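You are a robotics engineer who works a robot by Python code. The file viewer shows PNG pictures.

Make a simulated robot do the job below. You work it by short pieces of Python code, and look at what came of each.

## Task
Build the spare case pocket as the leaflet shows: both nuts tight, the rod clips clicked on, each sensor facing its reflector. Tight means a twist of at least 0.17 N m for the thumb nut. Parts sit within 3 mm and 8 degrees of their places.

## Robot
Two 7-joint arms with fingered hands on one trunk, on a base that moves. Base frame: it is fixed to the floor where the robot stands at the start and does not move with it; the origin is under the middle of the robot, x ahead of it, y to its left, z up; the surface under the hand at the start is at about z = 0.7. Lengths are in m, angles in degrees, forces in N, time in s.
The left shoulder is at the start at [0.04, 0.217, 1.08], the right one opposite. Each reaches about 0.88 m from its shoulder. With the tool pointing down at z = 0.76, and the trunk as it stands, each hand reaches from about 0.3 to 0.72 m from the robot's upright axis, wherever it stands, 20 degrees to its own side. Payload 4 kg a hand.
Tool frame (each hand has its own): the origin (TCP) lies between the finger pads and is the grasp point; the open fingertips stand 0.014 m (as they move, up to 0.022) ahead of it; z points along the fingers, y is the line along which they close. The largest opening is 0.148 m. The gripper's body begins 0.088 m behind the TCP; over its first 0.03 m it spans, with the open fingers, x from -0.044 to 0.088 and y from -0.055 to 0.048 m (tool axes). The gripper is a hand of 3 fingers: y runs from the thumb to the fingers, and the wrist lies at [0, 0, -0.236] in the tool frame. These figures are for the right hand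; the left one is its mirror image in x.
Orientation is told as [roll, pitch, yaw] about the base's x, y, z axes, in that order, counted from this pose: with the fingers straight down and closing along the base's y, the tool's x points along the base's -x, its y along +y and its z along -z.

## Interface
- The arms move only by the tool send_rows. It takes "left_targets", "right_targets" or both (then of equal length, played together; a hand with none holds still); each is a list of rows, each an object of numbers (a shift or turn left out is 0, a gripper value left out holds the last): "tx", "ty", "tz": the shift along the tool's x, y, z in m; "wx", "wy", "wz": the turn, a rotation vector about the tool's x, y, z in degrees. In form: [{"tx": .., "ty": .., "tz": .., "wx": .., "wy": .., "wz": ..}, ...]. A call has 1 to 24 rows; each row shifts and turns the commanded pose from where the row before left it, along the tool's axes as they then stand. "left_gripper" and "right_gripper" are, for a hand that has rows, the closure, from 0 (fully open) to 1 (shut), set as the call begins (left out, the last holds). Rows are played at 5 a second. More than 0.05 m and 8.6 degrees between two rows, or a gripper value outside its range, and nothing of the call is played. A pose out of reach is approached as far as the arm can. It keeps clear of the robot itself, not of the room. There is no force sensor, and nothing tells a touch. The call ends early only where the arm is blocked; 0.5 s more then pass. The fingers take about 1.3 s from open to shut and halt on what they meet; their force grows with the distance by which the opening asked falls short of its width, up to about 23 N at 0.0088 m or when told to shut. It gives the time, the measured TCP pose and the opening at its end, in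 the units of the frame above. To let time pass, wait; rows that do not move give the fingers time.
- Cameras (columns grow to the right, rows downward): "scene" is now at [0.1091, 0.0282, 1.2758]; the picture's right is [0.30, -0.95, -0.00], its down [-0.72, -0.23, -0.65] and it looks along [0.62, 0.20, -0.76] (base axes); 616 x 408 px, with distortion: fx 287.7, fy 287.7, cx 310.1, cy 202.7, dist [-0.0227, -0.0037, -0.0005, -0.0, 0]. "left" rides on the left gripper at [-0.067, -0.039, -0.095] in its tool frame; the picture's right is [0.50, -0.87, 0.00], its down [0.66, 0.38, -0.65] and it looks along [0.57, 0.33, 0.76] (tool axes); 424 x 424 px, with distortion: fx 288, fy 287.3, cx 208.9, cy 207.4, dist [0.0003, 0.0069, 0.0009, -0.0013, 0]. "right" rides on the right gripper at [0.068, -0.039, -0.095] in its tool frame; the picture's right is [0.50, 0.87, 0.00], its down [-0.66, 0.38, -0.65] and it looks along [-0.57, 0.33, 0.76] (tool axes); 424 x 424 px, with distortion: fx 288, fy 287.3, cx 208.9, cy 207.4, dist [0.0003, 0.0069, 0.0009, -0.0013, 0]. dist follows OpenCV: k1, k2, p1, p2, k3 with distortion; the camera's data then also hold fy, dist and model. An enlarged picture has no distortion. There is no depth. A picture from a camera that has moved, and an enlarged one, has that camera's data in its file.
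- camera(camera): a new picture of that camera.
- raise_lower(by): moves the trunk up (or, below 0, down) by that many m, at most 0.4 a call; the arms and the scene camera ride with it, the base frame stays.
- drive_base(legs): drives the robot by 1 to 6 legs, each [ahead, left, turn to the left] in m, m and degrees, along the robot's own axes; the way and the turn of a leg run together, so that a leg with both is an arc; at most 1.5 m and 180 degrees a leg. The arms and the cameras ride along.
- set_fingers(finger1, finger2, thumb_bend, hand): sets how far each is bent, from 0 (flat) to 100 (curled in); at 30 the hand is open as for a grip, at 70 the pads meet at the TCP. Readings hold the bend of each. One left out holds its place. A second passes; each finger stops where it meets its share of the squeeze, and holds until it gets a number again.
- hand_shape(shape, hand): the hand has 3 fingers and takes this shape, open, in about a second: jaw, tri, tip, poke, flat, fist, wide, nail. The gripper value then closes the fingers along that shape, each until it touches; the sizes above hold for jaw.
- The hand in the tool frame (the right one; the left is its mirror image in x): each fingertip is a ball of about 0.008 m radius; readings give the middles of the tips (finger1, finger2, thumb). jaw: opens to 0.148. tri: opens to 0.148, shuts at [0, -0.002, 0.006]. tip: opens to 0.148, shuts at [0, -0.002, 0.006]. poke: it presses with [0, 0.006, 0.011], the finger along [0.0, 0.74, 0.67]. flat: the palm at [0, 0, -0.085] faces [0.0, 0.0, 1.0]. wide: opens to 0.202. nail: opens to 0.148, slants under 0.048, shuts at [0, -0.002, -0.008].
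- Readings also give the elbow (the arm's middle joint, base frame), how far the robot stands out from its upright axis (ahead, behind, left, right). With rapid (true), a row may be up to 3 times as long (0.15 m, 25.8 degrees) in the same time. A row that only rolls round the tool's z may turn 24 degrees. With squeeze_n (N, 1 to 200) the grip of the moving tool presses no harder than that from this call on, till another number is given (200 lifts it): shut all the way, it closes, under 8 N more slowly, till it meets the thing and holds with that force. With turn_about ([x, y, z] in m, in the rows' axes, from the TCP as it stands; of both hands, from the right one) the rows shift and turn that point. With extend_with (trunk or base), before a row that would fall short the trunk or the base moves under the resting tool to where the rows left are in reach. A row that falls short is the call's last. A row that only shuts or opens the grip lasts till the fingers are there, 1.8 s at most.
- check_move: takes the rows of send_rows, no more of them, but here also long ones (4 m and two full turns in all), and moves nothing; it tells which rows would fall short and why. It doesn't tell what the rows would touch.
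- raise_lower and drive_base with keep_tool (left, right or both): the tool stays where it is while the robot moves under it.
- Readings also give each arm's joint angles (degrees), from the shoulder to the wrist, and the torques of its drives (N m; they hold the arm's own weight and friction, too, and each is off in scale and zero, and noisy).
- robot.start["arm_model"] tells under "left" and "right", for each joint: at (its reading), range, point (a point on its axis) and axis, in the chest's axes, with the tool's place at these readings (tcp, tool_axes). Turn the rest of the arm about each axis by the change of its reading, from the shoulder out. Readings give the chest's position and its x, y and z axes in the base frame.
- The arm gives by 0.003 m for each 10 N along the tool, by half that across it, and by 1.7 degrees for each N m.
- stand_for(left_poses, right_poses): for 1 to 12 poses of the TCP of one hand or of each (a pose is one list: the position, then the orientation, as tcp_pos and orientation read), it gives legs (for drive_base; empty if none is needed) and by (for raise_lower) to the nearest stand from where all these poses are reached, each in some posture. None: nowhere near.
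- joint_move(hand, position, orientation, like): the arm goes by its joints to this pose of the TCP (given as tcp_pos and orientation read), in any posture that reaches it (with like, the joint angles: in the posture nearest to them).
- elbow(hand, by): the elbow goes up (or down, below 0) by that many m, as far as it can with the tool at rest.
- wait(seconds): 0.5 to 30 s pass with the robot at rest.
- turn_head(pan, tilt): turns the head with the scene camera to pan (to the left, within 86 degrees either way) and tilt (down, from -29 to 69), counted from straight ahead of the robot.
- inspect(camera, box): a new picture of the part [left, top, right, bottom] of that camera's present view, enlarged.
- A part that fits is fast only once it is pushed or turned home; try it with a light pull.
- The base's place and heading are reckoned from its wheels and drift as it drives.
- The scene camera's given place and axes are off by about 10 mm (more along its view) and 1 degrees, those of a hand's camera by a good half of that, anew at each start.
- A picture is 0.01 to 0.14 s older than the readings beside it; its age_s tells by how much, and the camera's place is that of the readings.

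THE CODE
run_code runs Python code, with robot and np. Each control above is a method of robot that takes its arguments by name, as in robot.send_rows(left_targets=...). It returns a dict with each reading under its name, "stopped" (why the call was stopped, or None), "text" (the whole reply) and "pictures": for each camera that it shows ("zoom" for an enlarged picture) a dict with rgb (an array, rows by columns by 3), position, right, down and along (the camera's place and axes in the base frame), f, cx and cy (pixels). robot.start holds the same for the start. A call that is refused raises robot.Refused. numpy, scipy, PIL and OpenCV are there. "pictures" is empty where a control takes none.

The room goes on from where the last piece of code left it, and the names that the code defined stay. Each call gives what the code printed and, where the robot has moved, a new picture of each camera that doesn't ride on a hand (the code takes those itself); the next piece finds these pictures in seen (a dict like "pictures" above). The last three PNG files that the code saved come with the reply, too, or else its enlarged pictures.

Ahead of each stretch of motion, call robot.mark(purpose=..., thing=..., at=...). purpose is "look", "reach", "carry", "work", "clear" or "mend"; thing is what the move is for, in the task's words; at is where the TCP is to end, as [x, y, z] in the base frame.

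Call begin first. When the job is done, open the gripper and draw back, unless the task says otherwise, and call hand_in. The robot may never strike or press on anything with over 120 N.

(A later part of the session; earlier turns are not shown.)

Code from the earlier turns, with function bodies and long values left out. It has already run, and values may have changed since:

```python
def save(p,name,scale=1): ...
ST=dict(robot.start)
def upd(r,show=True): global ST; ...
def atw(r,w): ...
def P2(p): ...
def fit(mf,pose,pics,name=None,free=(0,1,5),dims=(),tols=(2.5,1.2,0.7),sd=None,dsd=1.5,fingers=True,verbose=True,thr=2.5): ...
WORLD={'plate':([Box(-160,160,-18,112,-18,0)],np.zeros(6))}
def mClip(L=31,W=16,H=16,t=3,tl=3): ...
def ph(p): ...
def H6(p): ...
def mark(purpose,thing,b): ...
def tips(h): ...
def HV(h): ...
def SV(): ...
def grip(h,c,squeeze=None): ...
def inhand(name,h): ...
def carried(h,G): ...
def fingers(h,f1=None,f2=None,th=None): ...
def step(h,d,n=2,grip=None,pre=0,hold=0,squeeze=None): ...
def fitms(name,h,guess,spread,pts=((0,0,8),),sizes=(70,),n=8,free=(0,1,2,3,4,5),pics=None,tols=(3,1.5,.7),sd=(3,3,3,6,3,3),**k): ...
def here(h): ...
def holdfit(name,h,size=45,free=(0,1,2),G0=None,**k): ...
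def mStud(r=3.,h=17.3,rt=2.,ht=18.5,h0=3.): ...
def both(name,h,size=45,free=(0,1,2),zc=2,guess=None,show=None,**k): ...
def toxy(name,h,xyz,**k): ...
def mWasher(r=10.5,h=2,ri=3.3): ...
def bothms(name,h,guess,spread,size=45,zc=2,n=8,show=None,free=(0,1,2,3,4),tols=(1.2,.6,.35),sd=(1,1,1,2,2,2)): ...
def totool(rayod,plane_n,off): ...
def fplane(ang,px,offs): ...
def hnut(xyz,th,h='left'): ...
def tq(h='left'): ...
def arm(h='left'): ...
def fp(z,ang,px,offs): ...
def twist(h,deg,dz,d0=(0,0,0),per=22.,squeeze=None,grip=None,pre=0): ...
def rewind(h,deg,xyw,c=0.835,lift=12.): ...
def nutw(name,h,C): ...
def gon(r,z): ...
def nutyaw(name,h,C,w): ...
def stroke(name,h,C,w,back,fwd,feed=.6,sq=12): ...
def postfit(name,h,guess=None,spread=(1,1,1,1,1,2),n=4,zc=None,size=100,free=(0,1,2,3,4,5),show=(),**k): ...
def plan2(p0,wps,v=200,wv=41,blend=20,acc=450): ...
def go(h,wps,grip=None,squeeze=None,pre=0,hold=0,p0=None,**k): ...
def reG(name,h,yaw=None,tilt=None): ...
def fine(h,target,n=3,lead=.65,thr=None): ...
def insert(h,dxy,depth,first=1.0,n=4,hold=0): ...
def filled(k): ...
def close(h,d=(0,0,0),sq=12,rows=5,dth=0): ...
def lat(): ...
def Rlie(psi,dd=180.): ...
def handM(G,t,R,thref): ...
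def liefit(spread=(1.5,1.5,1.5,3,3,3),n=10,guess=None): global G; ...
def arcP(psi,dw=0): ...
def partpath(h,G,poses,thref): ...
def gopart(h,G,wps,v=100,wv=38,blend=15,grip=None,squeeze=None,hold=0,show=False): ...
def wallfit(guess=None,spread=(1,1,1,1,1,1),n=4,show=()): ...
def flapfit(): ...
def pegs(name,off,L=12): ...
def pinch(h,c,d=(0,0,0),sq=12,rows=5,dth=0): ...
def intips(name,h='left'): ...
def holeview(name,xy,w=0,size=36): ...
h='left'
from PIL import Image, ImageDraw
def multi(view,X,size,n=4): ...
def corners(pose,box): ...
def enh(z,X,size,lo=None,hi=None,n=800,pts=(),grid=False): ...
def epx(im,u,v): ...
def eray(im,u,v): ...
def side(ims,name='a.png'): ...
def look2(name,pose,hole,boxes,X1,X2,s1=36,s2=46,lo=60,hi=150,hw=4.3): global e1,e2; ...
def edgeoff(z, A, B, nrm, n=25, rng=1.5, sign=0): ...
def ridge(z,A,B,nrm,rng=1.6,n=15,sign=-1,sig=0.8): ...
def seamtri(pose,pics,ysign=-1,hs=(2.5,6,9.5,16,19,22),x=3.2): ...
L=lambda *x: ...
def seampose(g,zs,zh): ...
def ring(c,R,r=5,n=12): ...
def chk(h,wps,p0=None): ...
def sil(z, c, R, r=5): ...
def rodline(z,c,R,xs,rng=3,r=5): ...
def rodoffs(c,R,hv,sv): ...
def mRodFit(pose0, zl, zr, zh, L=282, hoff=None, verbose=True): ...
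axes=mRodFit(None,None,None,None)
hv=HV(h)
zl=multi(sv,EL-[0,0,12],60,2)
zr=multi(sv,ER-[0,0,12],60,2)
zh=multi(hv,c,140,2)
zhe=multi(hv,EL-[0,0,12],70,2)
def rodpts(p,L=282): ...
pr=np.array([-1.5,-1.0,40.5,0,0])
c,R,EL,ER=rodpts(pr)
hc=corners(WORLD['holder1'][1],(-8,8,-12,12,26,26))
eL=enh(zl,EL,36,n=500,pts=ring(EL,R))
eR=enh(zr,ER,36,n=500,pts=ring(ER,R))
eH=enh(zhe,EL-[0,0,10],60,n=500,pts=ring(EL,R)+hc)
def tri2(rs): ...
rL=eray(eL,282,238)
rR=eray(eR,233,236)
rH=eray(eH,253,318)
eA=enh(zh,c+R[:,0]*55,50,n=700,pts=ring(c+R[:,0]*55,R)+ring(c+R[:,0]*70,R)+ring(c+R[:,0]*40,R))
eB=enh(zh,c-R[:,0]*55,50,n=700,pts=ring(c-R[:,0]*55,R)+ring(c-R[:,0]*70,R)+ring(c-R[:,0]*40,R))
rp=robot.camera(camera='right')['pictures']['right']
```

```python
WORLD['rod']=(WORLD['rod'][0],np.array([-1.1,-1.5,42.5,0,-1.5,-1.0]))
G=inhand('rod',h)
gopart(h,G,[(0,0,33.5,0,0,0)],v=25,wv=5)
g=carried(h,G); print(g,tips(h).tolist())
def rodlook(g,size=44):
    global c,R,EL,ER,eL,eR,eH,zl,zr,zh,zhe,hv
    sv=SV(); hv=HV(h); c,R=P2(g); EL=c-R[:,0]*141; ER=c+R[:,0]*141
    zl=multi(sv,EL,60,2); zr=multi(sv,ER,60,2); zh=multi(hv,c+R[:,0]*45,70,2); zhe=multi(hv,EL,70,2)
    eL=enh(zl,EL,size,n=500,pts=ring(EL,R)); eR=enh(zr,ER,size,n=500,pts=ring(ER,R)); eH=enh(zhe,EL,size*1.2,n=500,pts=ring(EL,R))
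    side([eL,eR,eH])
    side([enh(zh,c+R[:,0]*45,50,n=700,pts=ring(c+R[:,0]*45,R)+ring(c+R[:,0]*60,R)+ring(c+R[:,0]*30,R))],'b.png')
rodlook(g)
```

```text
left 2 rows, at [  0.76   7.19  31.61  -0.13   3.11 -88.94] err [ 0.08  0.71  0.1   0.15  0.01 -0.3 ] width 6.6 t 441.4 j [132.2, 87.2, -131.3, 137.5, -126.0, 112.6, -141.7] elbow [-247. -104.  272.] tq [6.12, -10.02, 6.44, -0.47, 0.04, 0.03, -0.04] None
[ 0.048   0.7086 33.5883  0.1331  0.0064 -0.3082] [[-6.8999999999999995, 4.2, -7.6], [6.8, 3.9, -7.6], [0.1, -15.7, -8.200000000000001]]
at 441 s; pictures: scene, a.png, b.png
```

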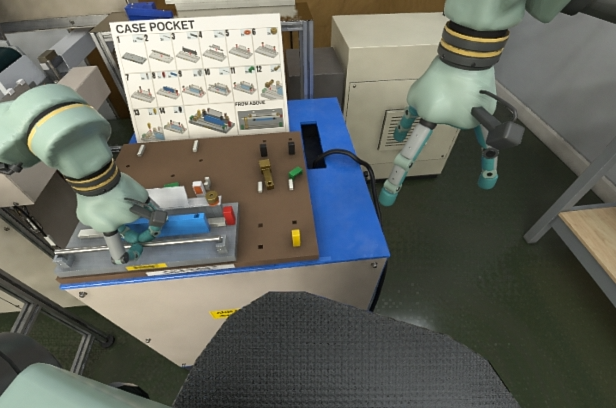

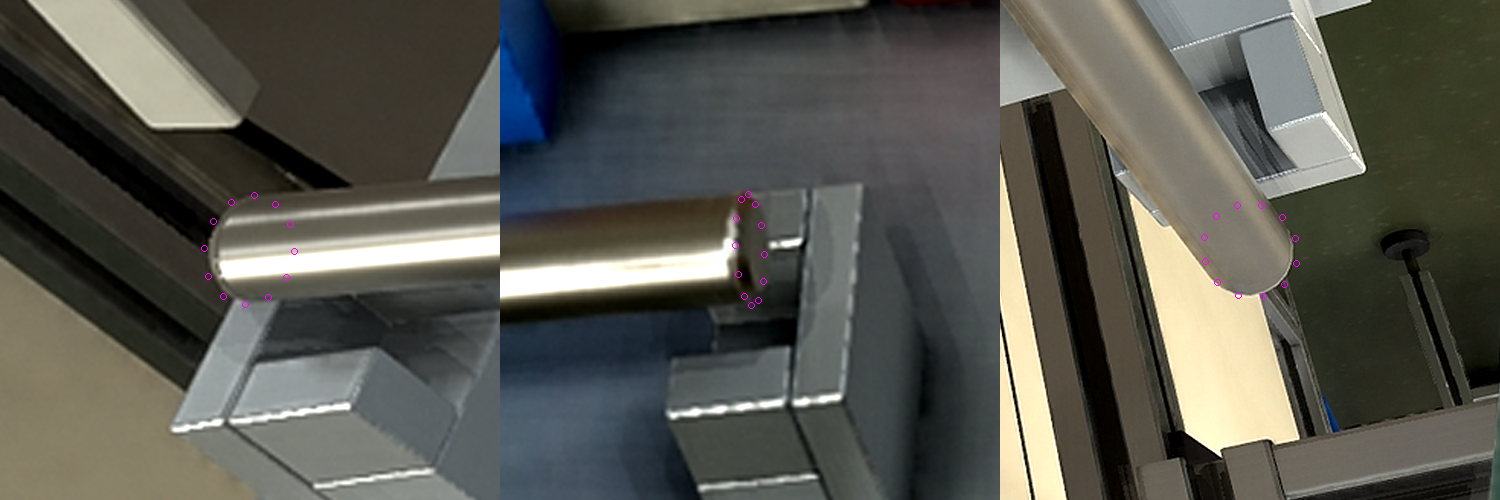

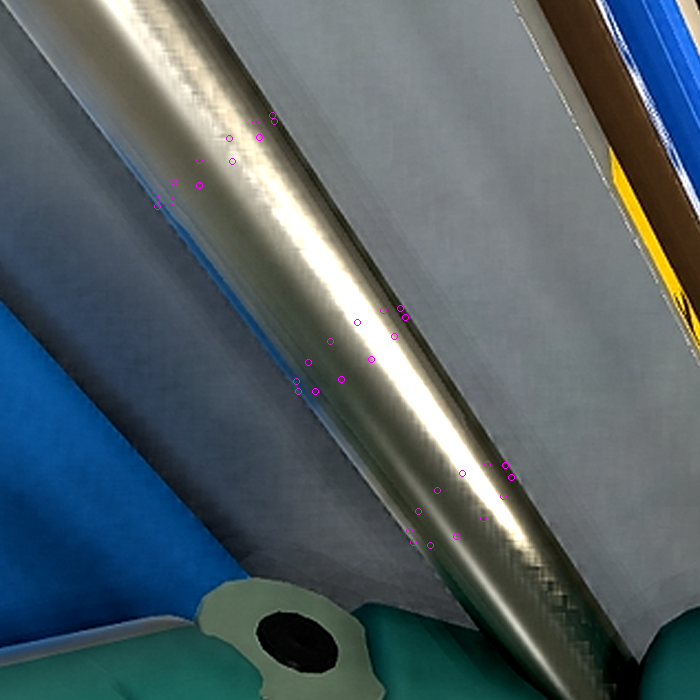

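```python
gopart(h,G,[(0,0.05,31.5,0,0,0.05),(0,0.05,19.5,0,0,0.05)],v=18,wv=5,blend=1)
g=carried(h,G); print(g,tips(h).tolist())
rodlook(g)
```

```text
left 4 rows, at [  0.45   6.59  17.78  -0.18   3.13 -88.44] err [-0.22  0.05  0.27  0.1   0.02  0.15] width 6.6 t 442.6 j [130.0, 87.3, -132.3, 137.6, -126.8, 109.7, -139.7] elbow [-246. -100.  270.] tq [6.02, -8.92, 6.53, 0.0, -0.05, 0.09, 0.03] None
[-0.2044  0.0988 19.7602  0.1124  0.021   0.1959] [[-6.8999999999999995, 4.2, -7.6], [6.8, 3.9, -7.6], [0.1, -15.7, -8.200000000000001]]
at 443 s; pictures: scene, a.png, b.png
```

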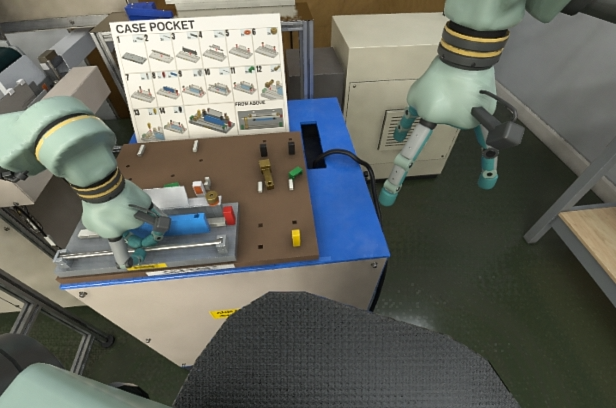

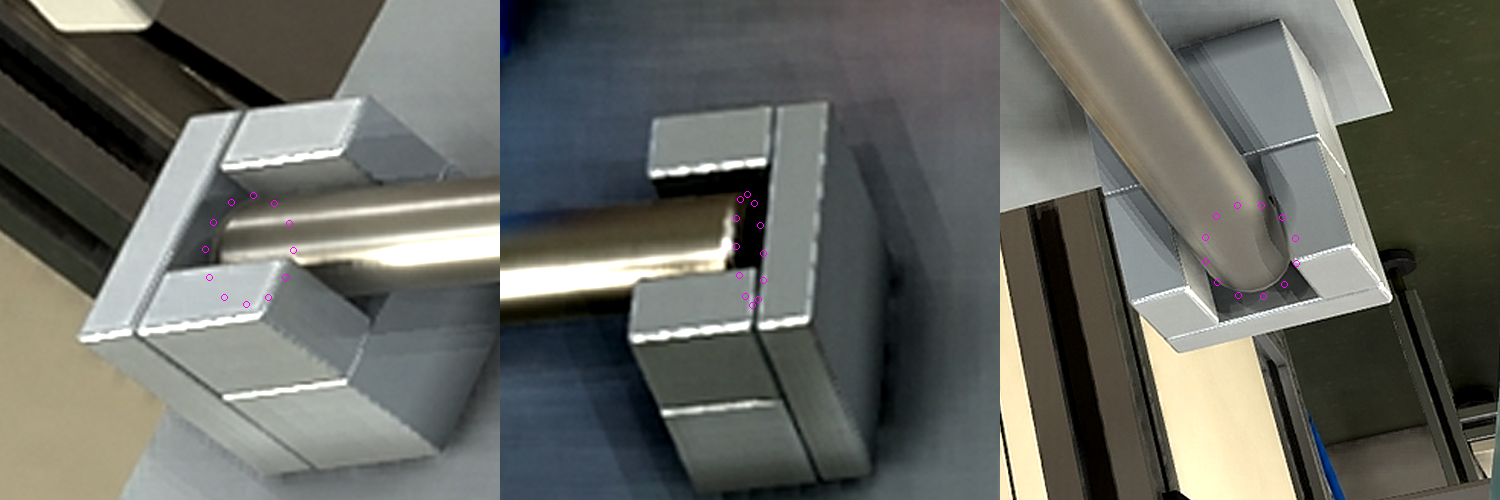

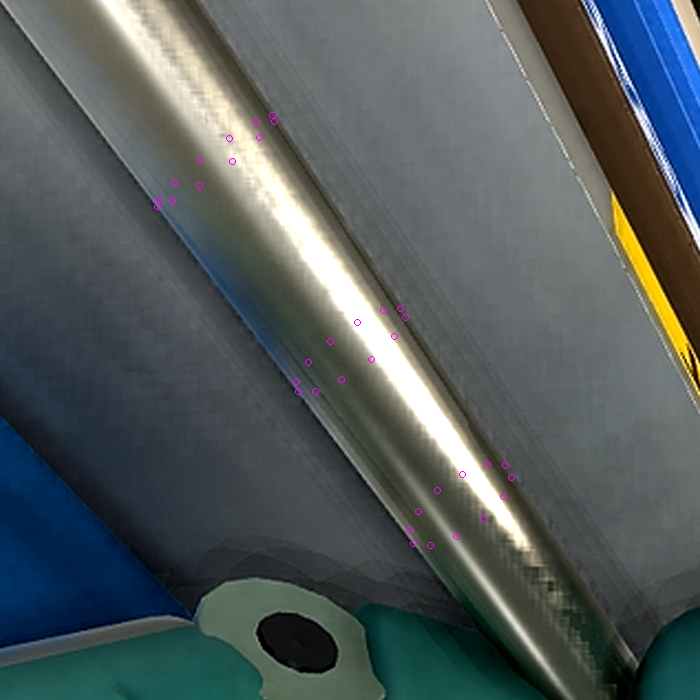

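```python
step(h,(0,0,-1.2),n=1)
mark('clear','rod',(0,5,70))
grip(h,0.83)
g=np.array([0,0,18.3,0,0,0]); rodlook(g)
z=robot.inspect(camera='scene',box=[195,68,290,135])['pictures']['zoom']; save(z,'b.png',2)
```

```text
left step [ 0.   0.  -1.2  0.   0.   0. ] at [  0.93   6.57  16.58  -0.32   3.17 -88.45] moved [ 0.48 -0.02 -1.2  -0.15  0.04 -0.01] width 6.6 t 443.3
left grip 0.83 at [  0.59   6.3   17.34  -0.14   3.01 -88.54] width 24.8 tips [[-17.0, 10.1, -8.9], [17.6, 10.2, -8.1], [-0.5, -21.4, -8.3]] t 444.2
at 444 s; pictures: scene, a.png, b.png
```

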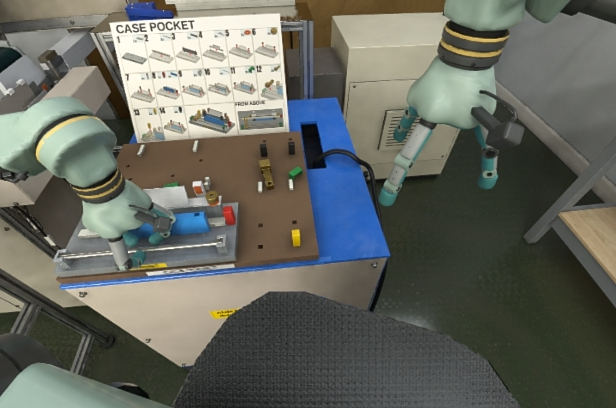

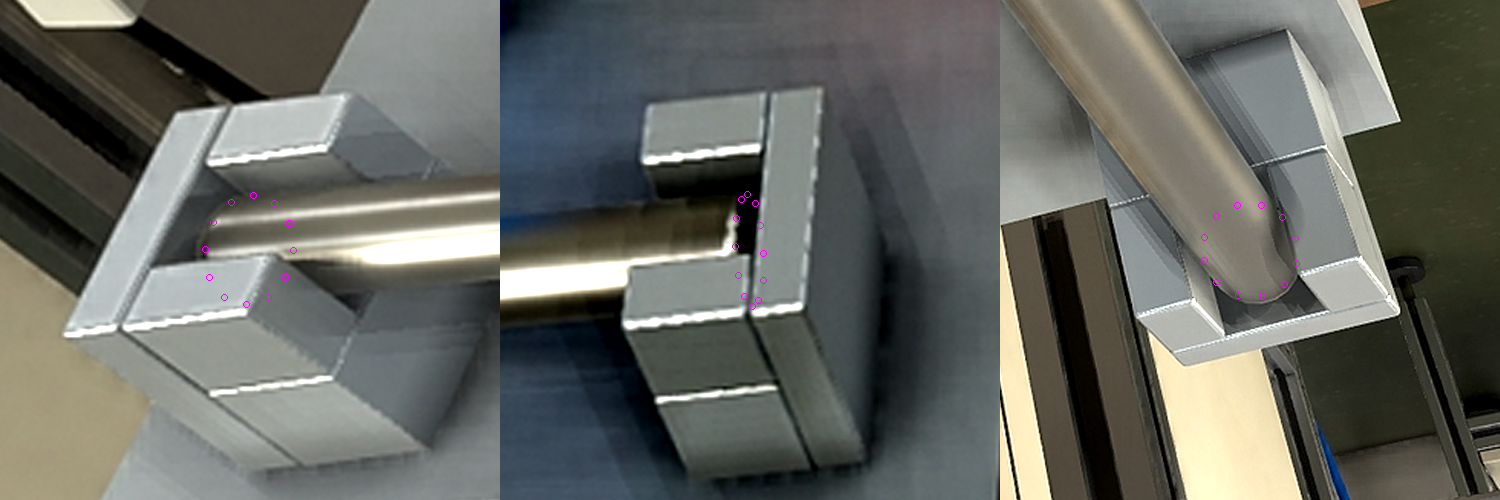

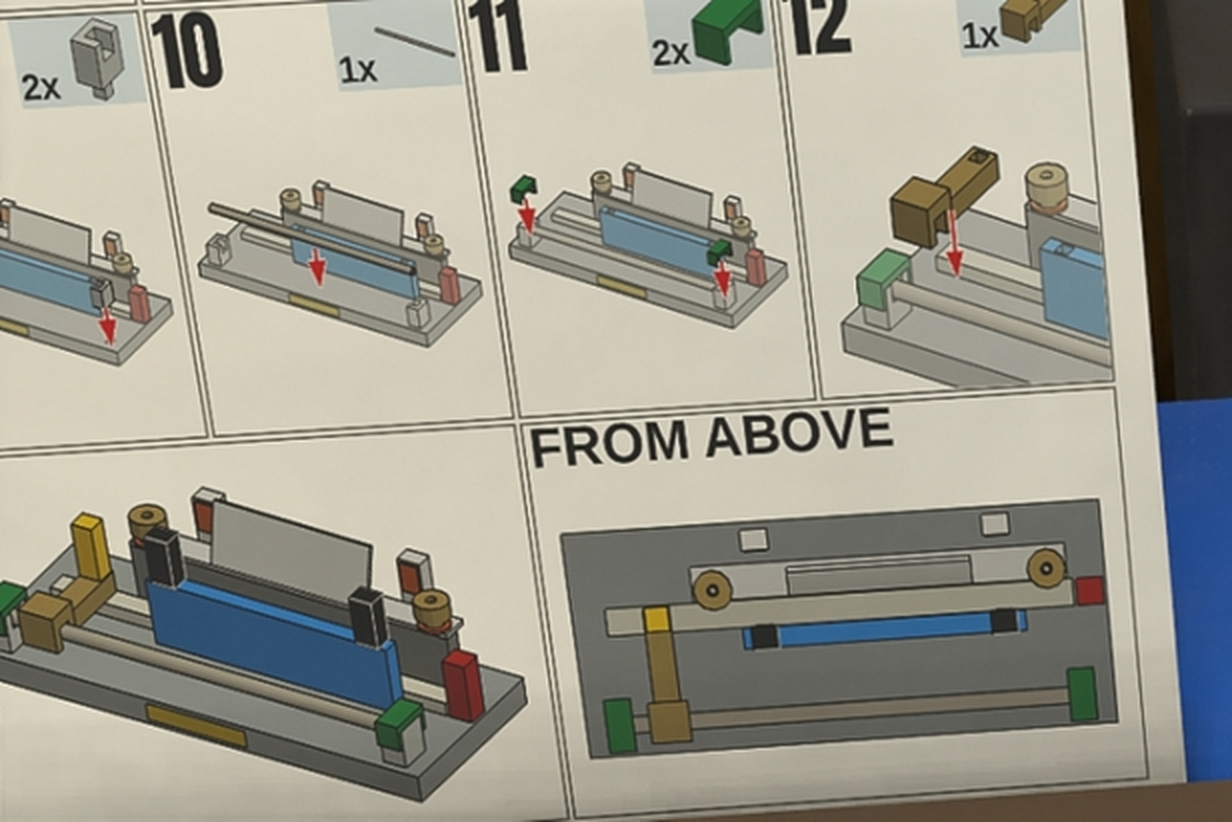

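```python
WORLD['rod']=(WORLD['rod'][0],np.array([-0.3,0,18.7,0,0,0]))
sv=SV(); q2=WORLD['clip2'][1]; X=np.array([287.6,195.9,-10])
zs=multi(sv,X,60,3)
rv=HV('right'); zr=multi(rv,X,70,3)
pts=corners(q2,(-15.5,15.5,-8,8,0,16))
z=robot.inspect(camera='scene',box=[205,60,305,127])['pictures']['zoom']
ic=Image.fromarray(z['rgb']).crop((200,30,500,200)).resize((1200,680),Image.BICUBIC); ic.save('b.png')
side([enh(zs,X,56,n=750,pts=pts),enh(zr,X,56,n=750,pts=pts)])
```

```text
at 444 s; pictures: b.png, a.png
```

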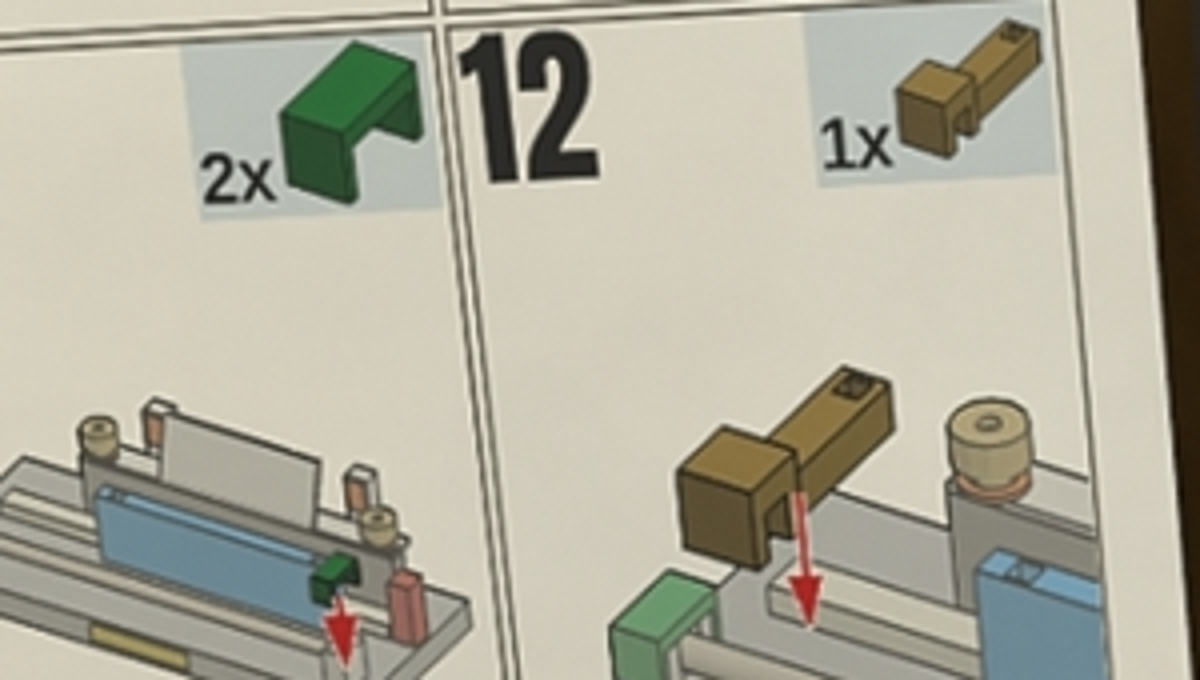

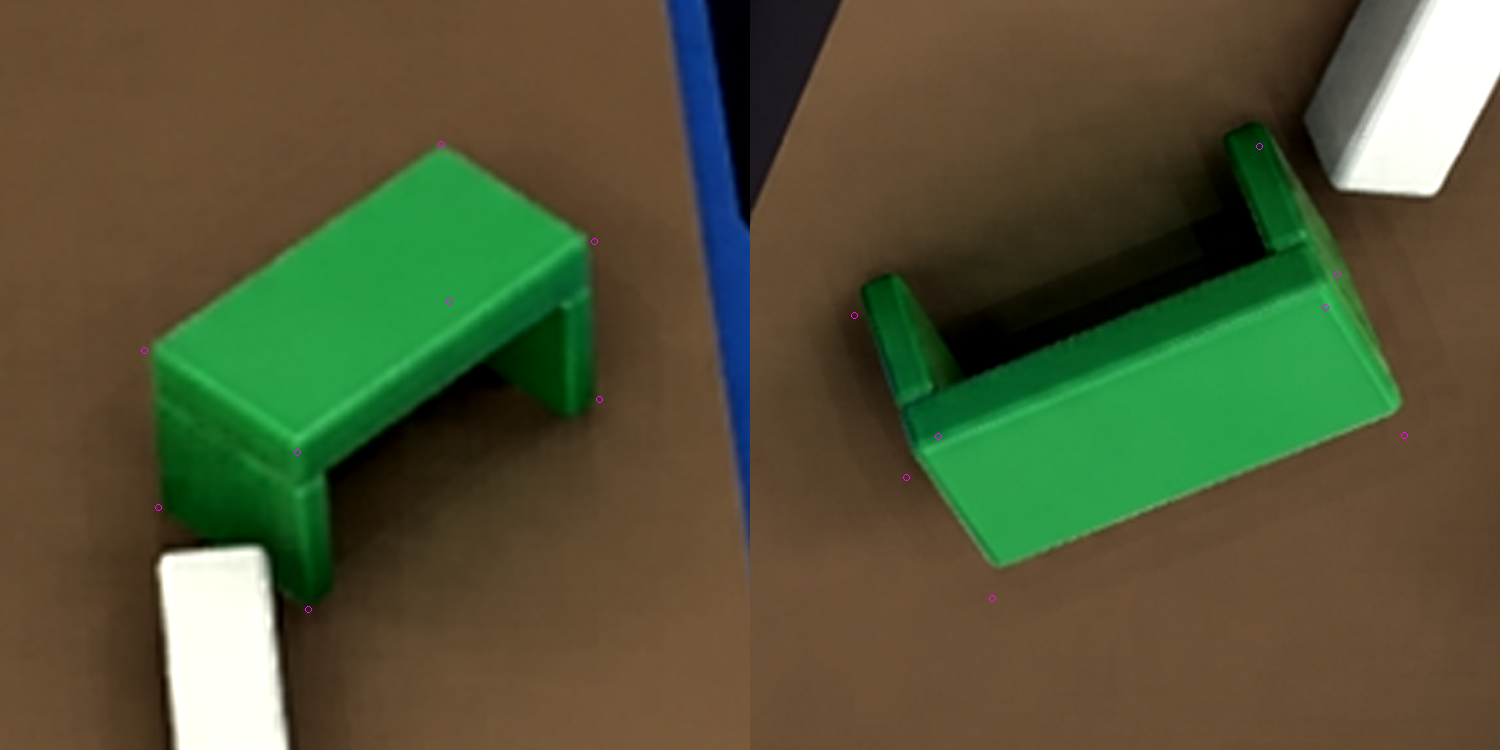

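```python
X=np.array([278,180,-12.])
zs=multi(sv,X,60,3); zr=multi(rv,X,80,3)
e1=enh(zs,X,60,n=750); e2=enh(zr,X,66,n=750); side([e1,e2])
print(rv.d, len(rv.obs))
for dims in [(31,16,16,4,3)]:
    pass
r=fit(mClip,WORLD['clip2'][1],[zs],name='clip2',free=(0,1,5),dims=(31,16,16,4,3)); print(r)
```

```text
[0. 0. 0. 0. 0. 0.] 0
clip2 pose [287.6  195.96 -18.     0.     0.    40.76] dims [30.62 15.46 16.15  4.4   2.79] sd [0.04 0.18 0.26 0.1  0.1  0.17 0.15 0.11] n 144 med 0.11
(array([287.5963, 195.9636, -18.    ,   0.    ,   0.    ,  40.7624]), array([30.6175, 15.455 , 16.1451,  4.4006,  2.7935]))
at 444 s; pictures: a.png
```

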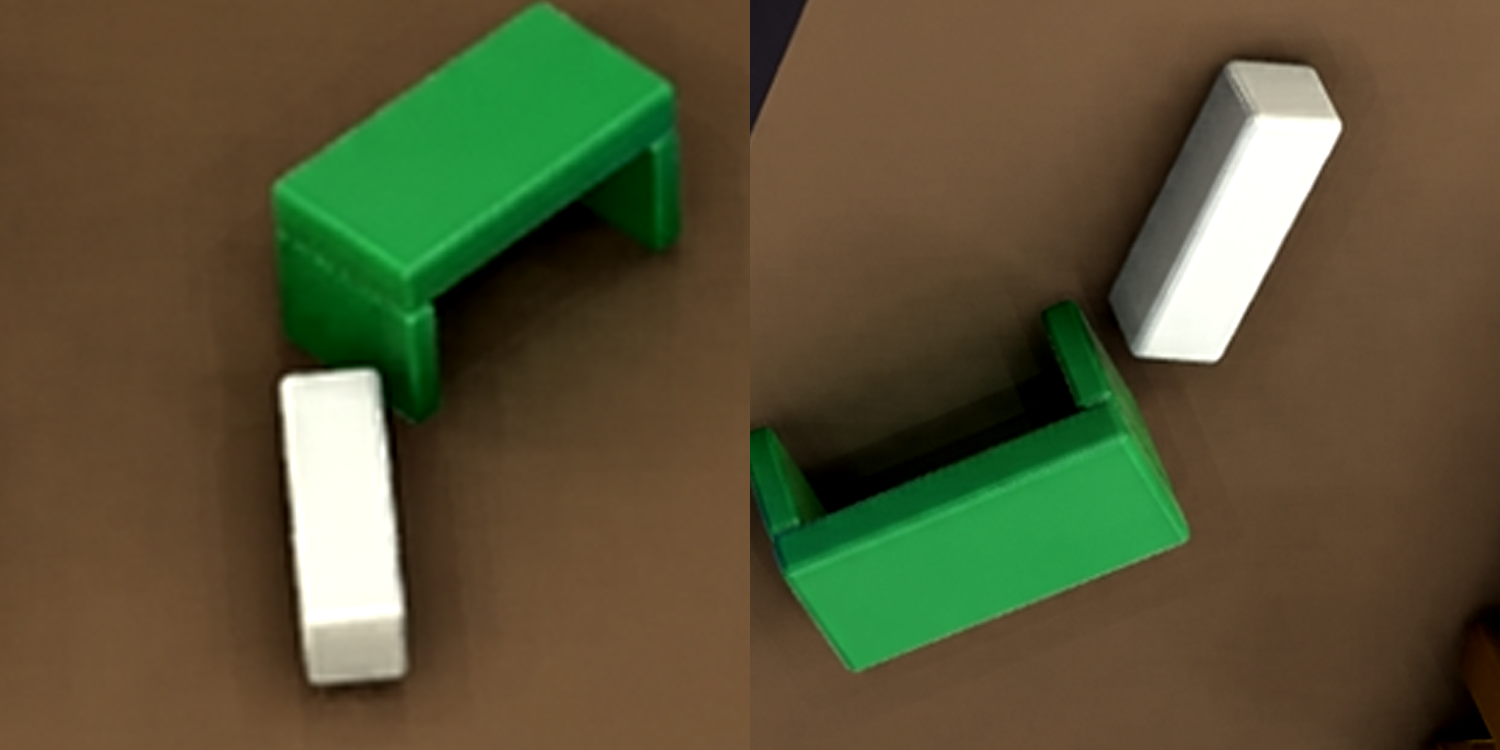

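```python
for uv in [(308,686),(408,680)]: print('bottom',atw(eray(e1,*uv),-18).round(1))
for w in (-13,-12,-11,-10):
    print(w,[atw(eray(e1,*uv),w).round(1)[:2].tolist() for uv in [(304,621),(402,615),(279,376),(379,369)]])
side([e1,e2])
```

```text
bottom [270.5 151.9 -18. ]
bottom [278.3 151.7 -18. ]
-13 [[270.6, 154.2], [278.3, 153.9], [270.4, 181.8], [278.4, 181.7]]
-12 [[270.6, 153.2], [278.2, 153.0], [270.3, 180.8], [278.4, 180.7]]
-11 [[270.6, 152.2], [278.2, 152.0], [270.3, 179.7], [278.3, 179.6]]
-10 [[270.6, 151.2], [278.2, 151.0], [270.3, 178.7], [278.3, 178.6]]
at 444 s; pictures: a.png
```

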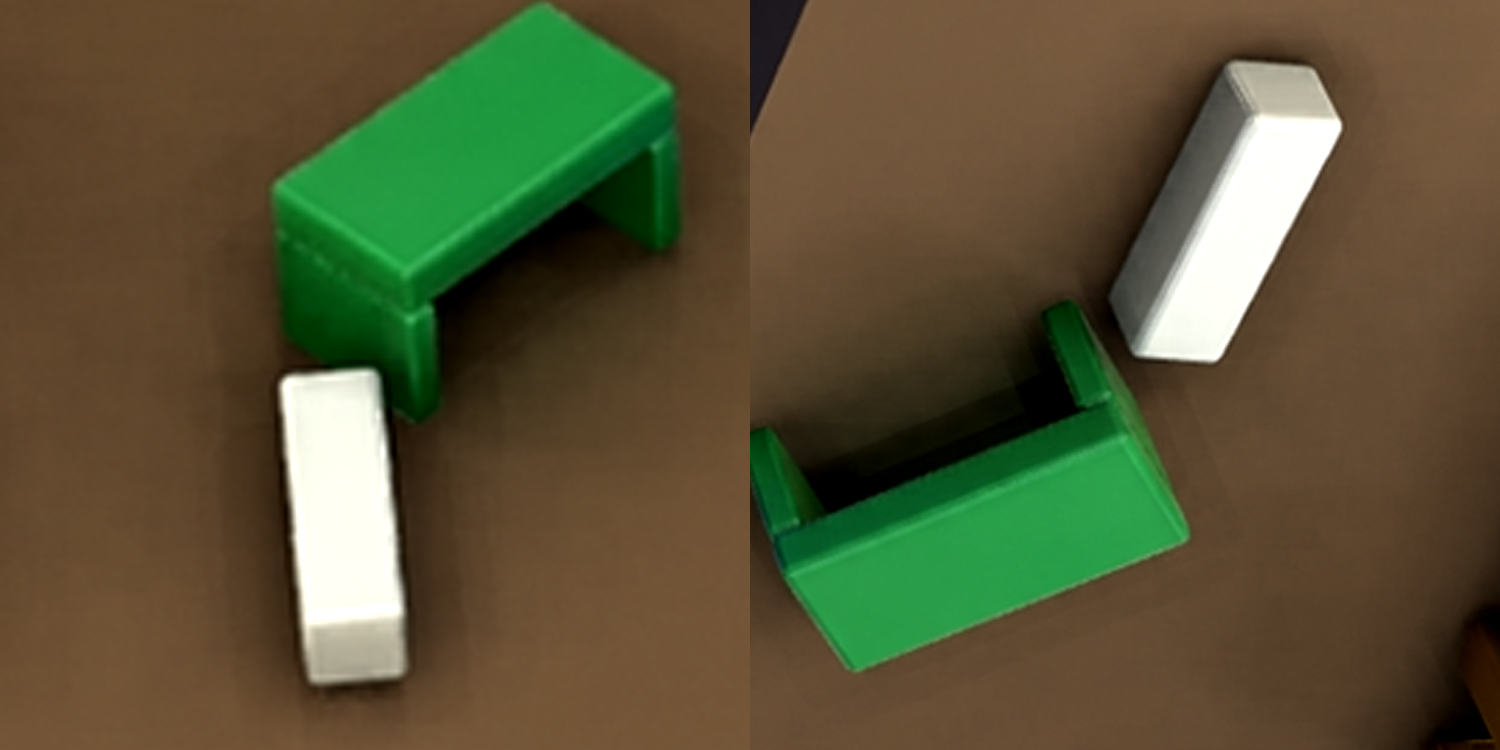

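```python
WORLD['clip2']=(mClip(30.6,15.6,16.1,4.3,2.8),np.array([287.6,195.96,-18,0,0,40.7]))
WORLD['clip1']=(mClip(30.6,15.6,16.1,4.3,2.8),WORLD['clip1'][1])
q=WORLD['clip1'][1]; e=np.array([np.cos(np.radians(q[5])),np.sin(np.radians(q[5]))]); c0=q[:2]-20.8*e
p=here(h)
mark('reach','rod clip',(c0[0],c0[1],-2))
go(h,[(p[0],p[1]-1,75,0,1.5,-86),(-4,40,108,0,0,-65),(c0[0],c0[1]-15,106,0,0,0),(c0[0],c0[1],45,0,0,q[5])],v=[120,170,200,140],blend=[18,25,25],squeeze=14)
fingers(h,69.5,69.5,47)
print(tips(h),ST['left_shape'])
hv=HV(h); t=np.array([q[0],q[1],-10]); zh=multi(hv,t,80,2); zs=multi(SV(),t,60,2)
r=fit(WORLD['clip1'][0],q,[zh],name='clip1',free=(0,1,5)); 
pts=corners(r[0] if isinstance(r,tuple) else r,(-15.3,15.3,-7.8,7.8,0,16.1))
side([enh(zs,t,60,n=700,pts=pts),enh(zh,t,70,n=700,pts=pts)])
```

```text
left 16 rows, at [-14.96 176.38  44.76   0.03   0.06  10.28] err [-0.78 -0.71 -0.24  0.03  0.06  0.04] width 25.2 t 447.8 j [112.4, 74.5, -113.9, 98.2, -117.9, 105.0, -65.9] elbow [-193.  -38.  296.] tq [10.37, -5.72, 7.67, -0.34, -0.1, -0.06, -0.02] None
left fingers at [-14.86 176.49  44.09   0.17  -0.06  10.18] tips [[-6.8, 3.0, -2.7], [6.8, 2.5, -3.0], [0.4, -37.1, -2.8]] [73.0, 73.0, 43.0] t 449.2
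[[ -6.8   3.   -2.7]
 [  6.8   2.5  -3. ]
 [  0.4 -37.1  -2.8]] fingers
clip1 pose [  6.15 180.01 -18.     0.     0.     9.57]  sd [0.02 0.03 0.17] n 139 med 0.16
at 449 s; pictures: scene, a.png
```

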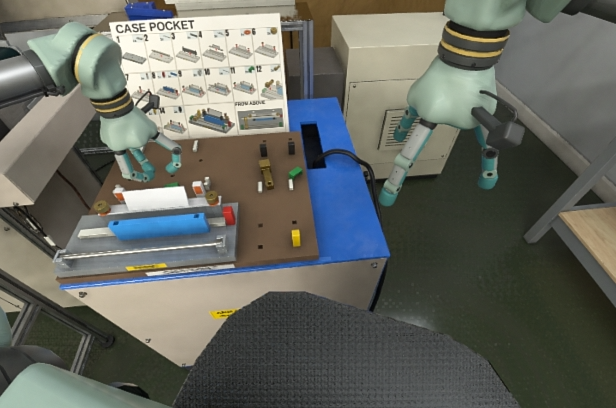

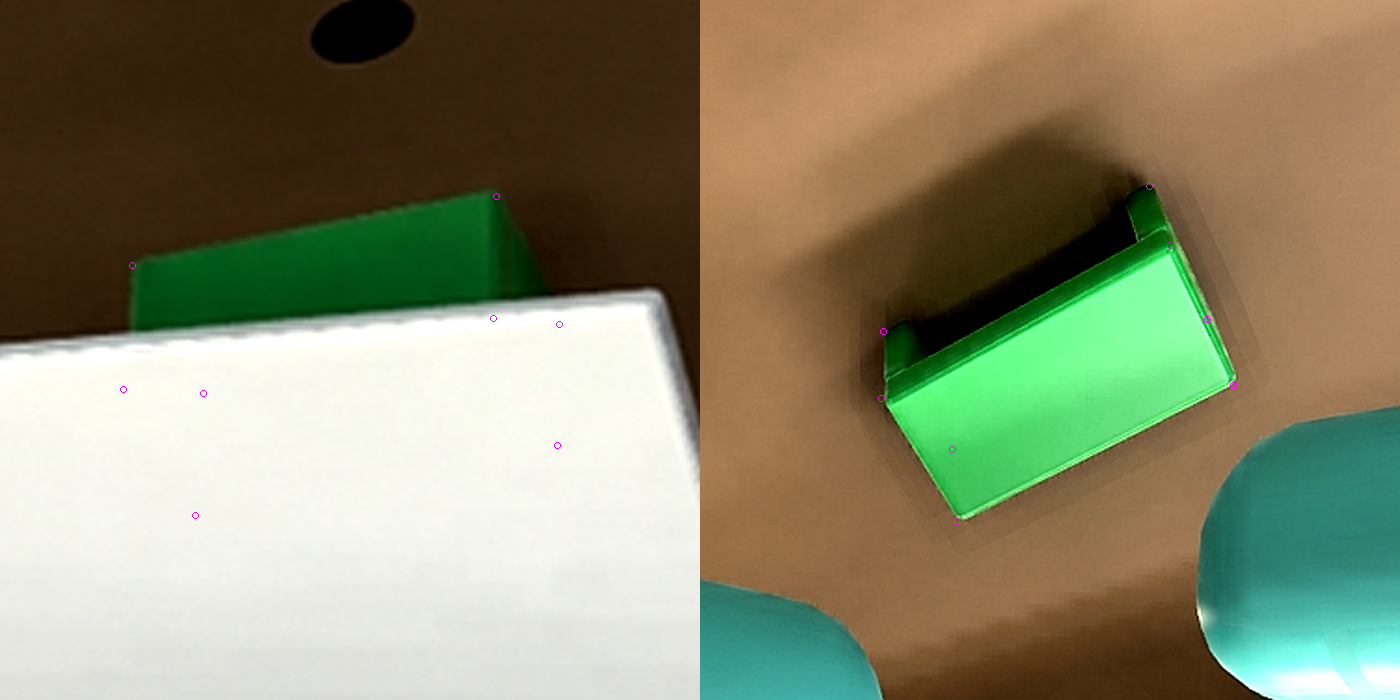

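```python
WORLD['clip1']=(WORLD['clip1'][0],np.array([6.15,180.0,-18,0,0,9.6]))
upd(robot.wait(seconds=0.5)); print(tips(h),ST['left_bend'],ST['left_width'])
zs=SV().span(np.array([0,178,50.]),130); l=robot.camera(camera='left')['pictures']['left']
side([enh(zs,(0,178,55),130,n=700),Image.fromarray(l['rgb']).resize((700,700))])
```

```text
[[ -5.4   2.5  -0.3]
 [  5.8   1.8  -0.3]
 [  0.4 -37.1  -2.8]] [72.0, 72.0, 47.0] 0.0245
at 450 s; pictures: scene, a.png
```

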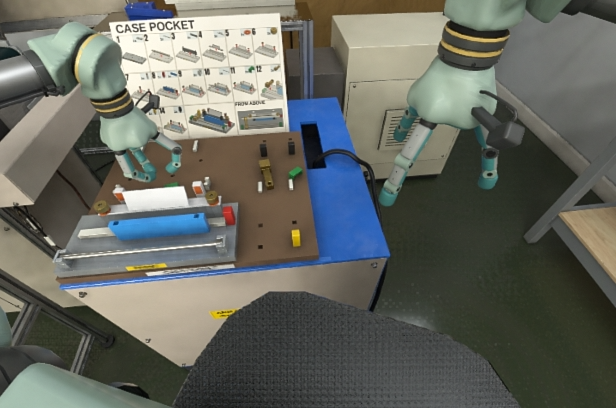

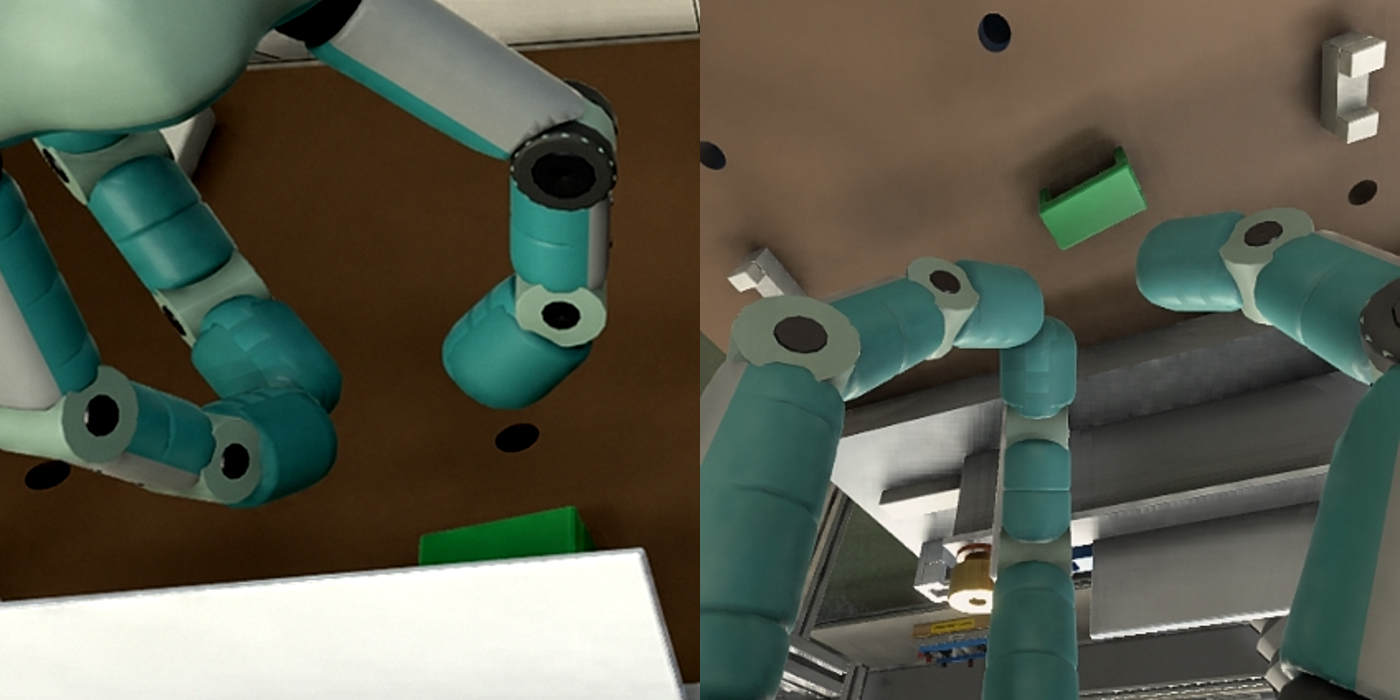

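```python
t0,R0=ph(here(h)); TP=[t0+R0@x for x in tips(h)]
zh=HV(h).span(t0+np.array([15,3,0]),100)
def sph(c,z,r=8):
    o=z['view'].pose()[0]; d=c-o; d/=np.linalg.norm(d); a=np.cross(d,[0,0,1]); a/=np.linalg.norm(a); b=np.cross(d,a)
    return [c]+[c+r*(a*np.cos(x)+b*np.sin(x)) for x in np.arange(12)*np.pi/6]
side([enh(zs,t0+[15,3,5],100,n=750,pts=sum([sph(c,zs) for c in TP],[])),enh(zh,t0+[15,3,0],90,n=750,pts=sum([sph(c,zh) for c in TP],[]))])
print(ST['text'][:700])
```

```text
time: 449.7
left_tcp_pos: [0.5522, 0.2707, 0.781]
left_orientation: [0.0, 0.0, 34.7]
left_width: 0.0245
left_shape: fingers
left_bend: [72.0, 72.0, 47.0]
left_fingertips: [[-0.0054, 0.0025, -0.0003], [0.0058, 0.0018, -0.0003], [0.0004, -0.0371, -0.0028]]
left_joint angles: [112.3, 74.6, -113.9, 98.3, -117.9, 104.8, -65.9]
left_joint torques: [10.98, -6.13, 7.58, -0.41, -0.02, 0.02, -0.05]
left_elbow: [0.281, 0.3476, 1.0313]
right_tcp_pos: [0.5731, -0.2406, 0.9169]
right_orientation: [-0.2, 0.1, -0.2]
right_width: 0.1478
right_shape: jaw
right_bend: [30.0, 30.0, 30.0]
right_fingertips: [[0.071, 0.0415, 0.006], [-0.0713, 0.04, 0.0056], [0.0002, -0.0823, 0.0064]]
right_joint angles: [107.9, 17.
at 450 s; pictures: a.png
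```

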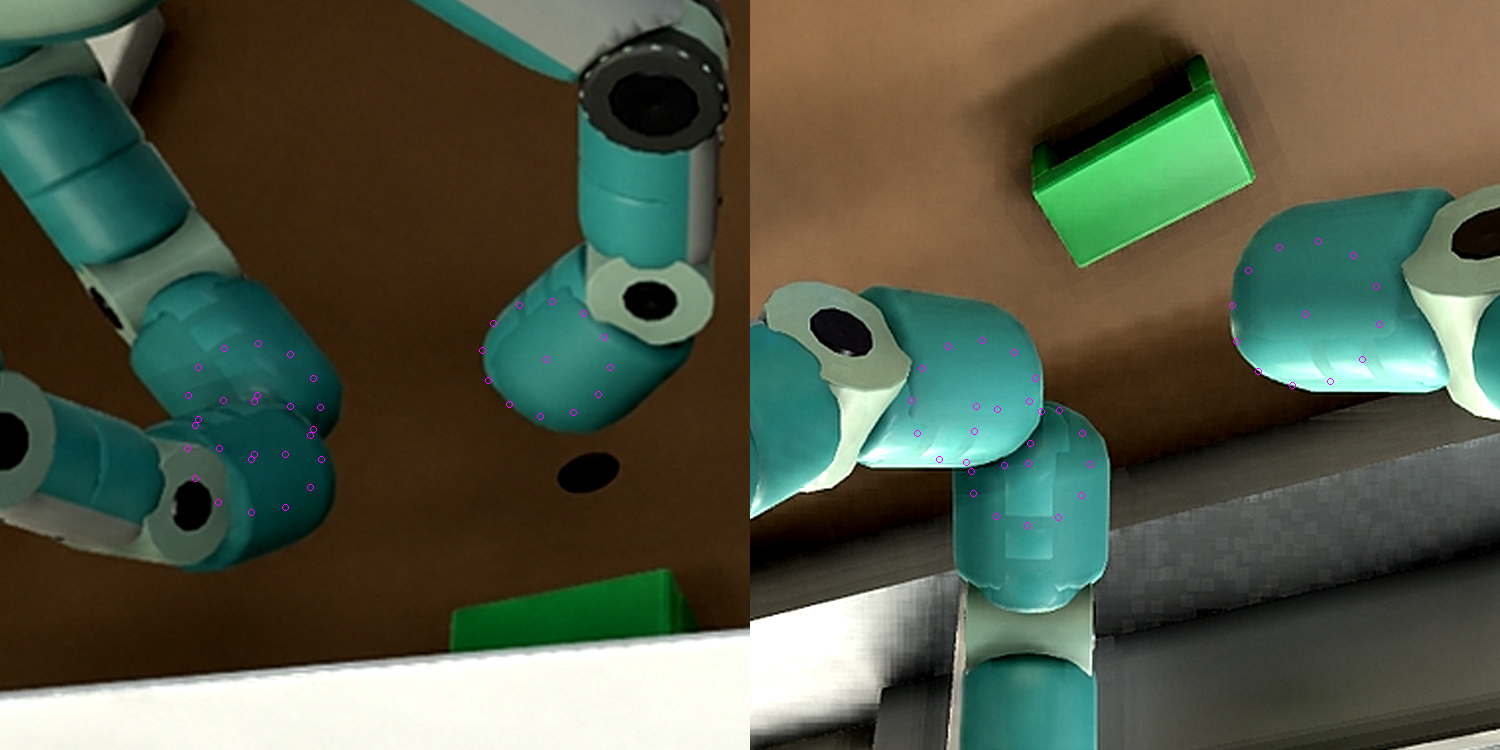

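```python
fingers(h,th=38.5)
print(tips(h),ST['left_bend'])
```

```text
left fingers at [-14.87 176.39  44.     0.16  -0.03  10.19] tips [[-8.7, 4.9, 6.0], [9.1, 5.2, 6.5], [-0.8, -66.4, 6.3]] [69.0, 69.0, 41.0] t 451.1
[[ -8.7   4.9   6. ]
 [  9.1   5.2   6.5]
 [ -0.8 -66.4   6.3]] [69.0, 69.0, 41.0]
at 451 s; pictures: scene, 5600_zoom.png, 5601_zoom.png, 5602_zoom.png
```

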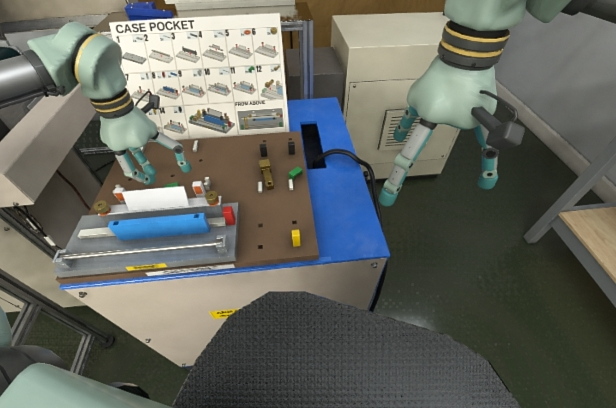

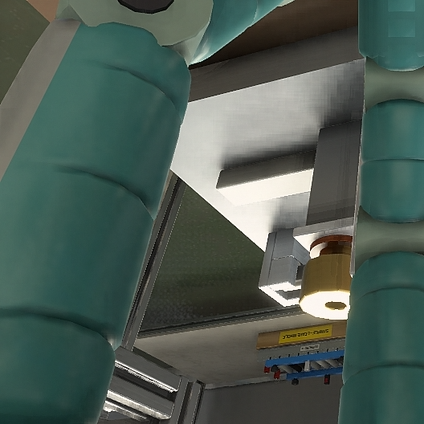

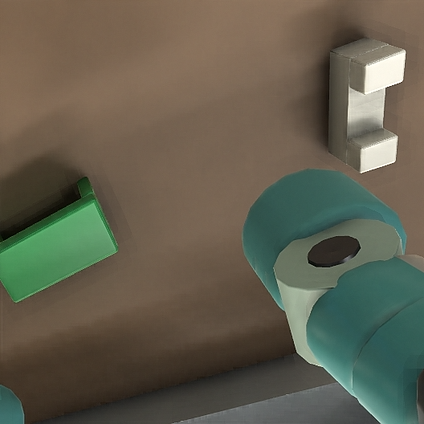

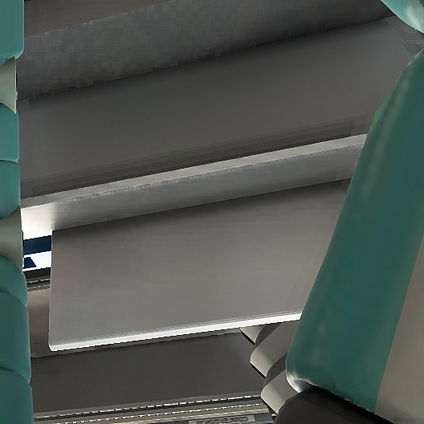

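```python
go(h,[(-14.36,176.53,-1.0,0,0,9.6)],v=80)
hv=HV(h); q=WORLD['clip1'][1]; t=np.array([q[0],q[1],-10]); zh=multi(hv,t,80,2)
r=fit(WORLD['clip1'][0],q,[zh],name='clip1',free=(0,1,5)); r=r[0] if isinstance(r,tuple) else r
r2=fit(WORLD['clip1'][0],q,[zh],name='clip1',free=(0,1,2,5))
WORLD['clip1']=(WORLD['clip1'][0],r); intips('clip1')
pts=corners(r,(-15.3,15.3,-7.8,7.8,0,16.1))
side([enh(zh,t,70,n=700,pts=pts)])
```

```text
left 4 rows, at [-14.28 177.69  -0.19   0.    -0.02   9.78] err [ 0.08  1.16  0.81  0.   -0.02  0.18] width 59.7 t 452.3 j [105.5, 74.4, -113.7, 98.0, -116.7, 96.7, -62.5] elbow [-192.  -35.  280.] tq [10.95, -4.66, 7.67, -0.65, 0.07, -0.01, 0.0] None
clip1 pose [  6.16 179.97 -18.     0.     0.     8.82]  sd [0.02 0.04 0.19] n 133 med 0.20
clip1 pose [  6.11 179.53 -18.62   0.     0.     9.17]  sd [0.03 0.12 0.17 0.2 ] n 122 med 0.16
tips in part frame [[-25.6, 9.5, 11.8], [-25.6, -8.3, 11.3], [49.6, 2.6, 11.1]]
at 452 s; pictures: scene, a.png
```

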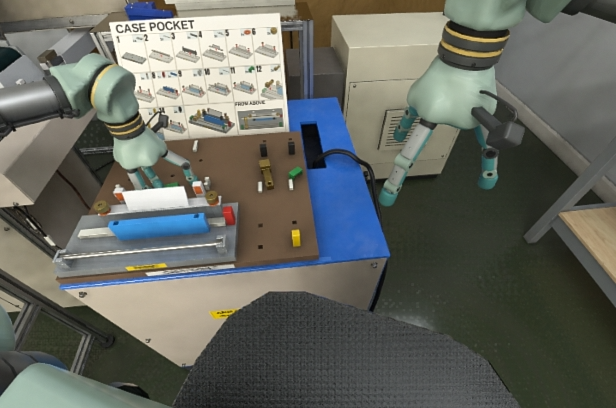

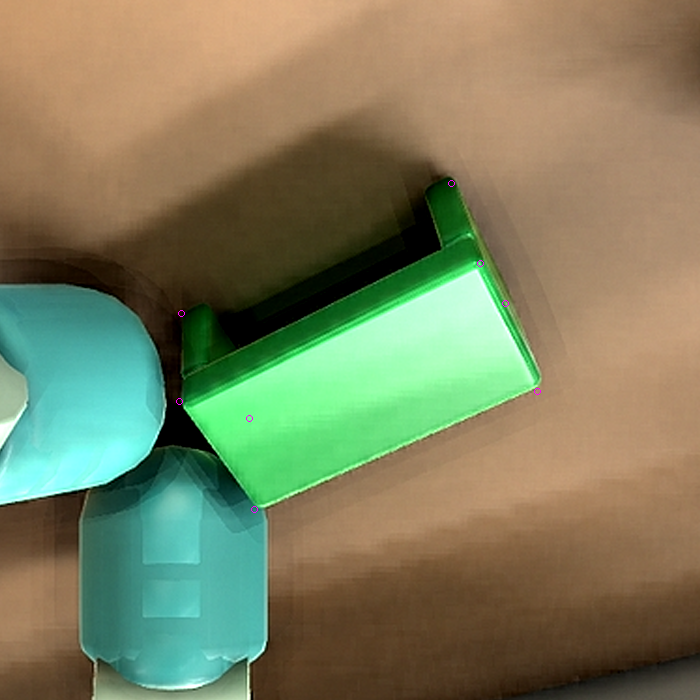

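```python
step(h,(0.3,-0.5,-1.0,0,0,-0.4),n=1)
intips('clip1')
fingers(h,70,70,70)
upd(robot.wait(seconds=0.8)); print(tips(h).tolist(),ST['left_bend'])
def clipfit(name,guess,spread=(1,1,1,2,2,2),n=8,scene=True,size=70,free=(0,1,2,3,4,5)):
    t=np.array(guess[:3])+[0,0,8]; pics=([SV().span(t,size)] if scene else [])+[multi(HV(h),t,size,2)]
    q=fitms(name,h,np.array(guess,float),spread,n=n,pics=pics,free=free)
    q=WORLD[name][1]; pts=corners(q,(-15.3,15.3,-7.8,7.8,0,16.1))
    side([enh(z,t,size*.85,n=700,pts=pts) for z in pics]); return q
q=clipfit('clip1',(2.5,179.3,-18,0,0,9.3),scene=False,free=(0,1,3,4,5)); intips('clip1')
```

```text
left step [ 0.3 -0.5 -1.   0.   0.  -0.4] at [-13.28 176.6   -0.77   0.    -0.08   9.2 ] moved [ 1.   -1.09 -0.58  0.   -0.05 -0.58] width 59.7 t 452.8
tips in part frame [[-24.7, 8.3, 11.2], [-24.9, -9.5, 10.7], [50.5, 0.6, 10.6]]
left fingers at [-12.6  176.2    0.4    0.18  -0.51   9.05] tips [[-7.1, 6.2, 6.8], [6.8, 6.1, 7.1], [0.4, -37.7, 10.4]] [69.0, 69.0, 61.0] t 454.2
[[-8.5, 7.4, 5.5], [6.1000000000000005, 7.6, 5.7], [-0.1, -34.5, 10.6]] [69.0, 69.0, 61.0]
scores [269, 263, 263, 239, 237, 223, 220, 199]
clip1 pose [  2.54 180.89 -17.13   3.48   0.9    8.95]  sd [0.11 0.11 0.4  0.39 0.35] n 77 med 0.12
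tips in part frame [[-24.0, 8.3, 11.9], [-24.1, -6.3, 12.6], [18.1, -0.1, 7.9]]
at 455 s; pictures: scene, a.png
```

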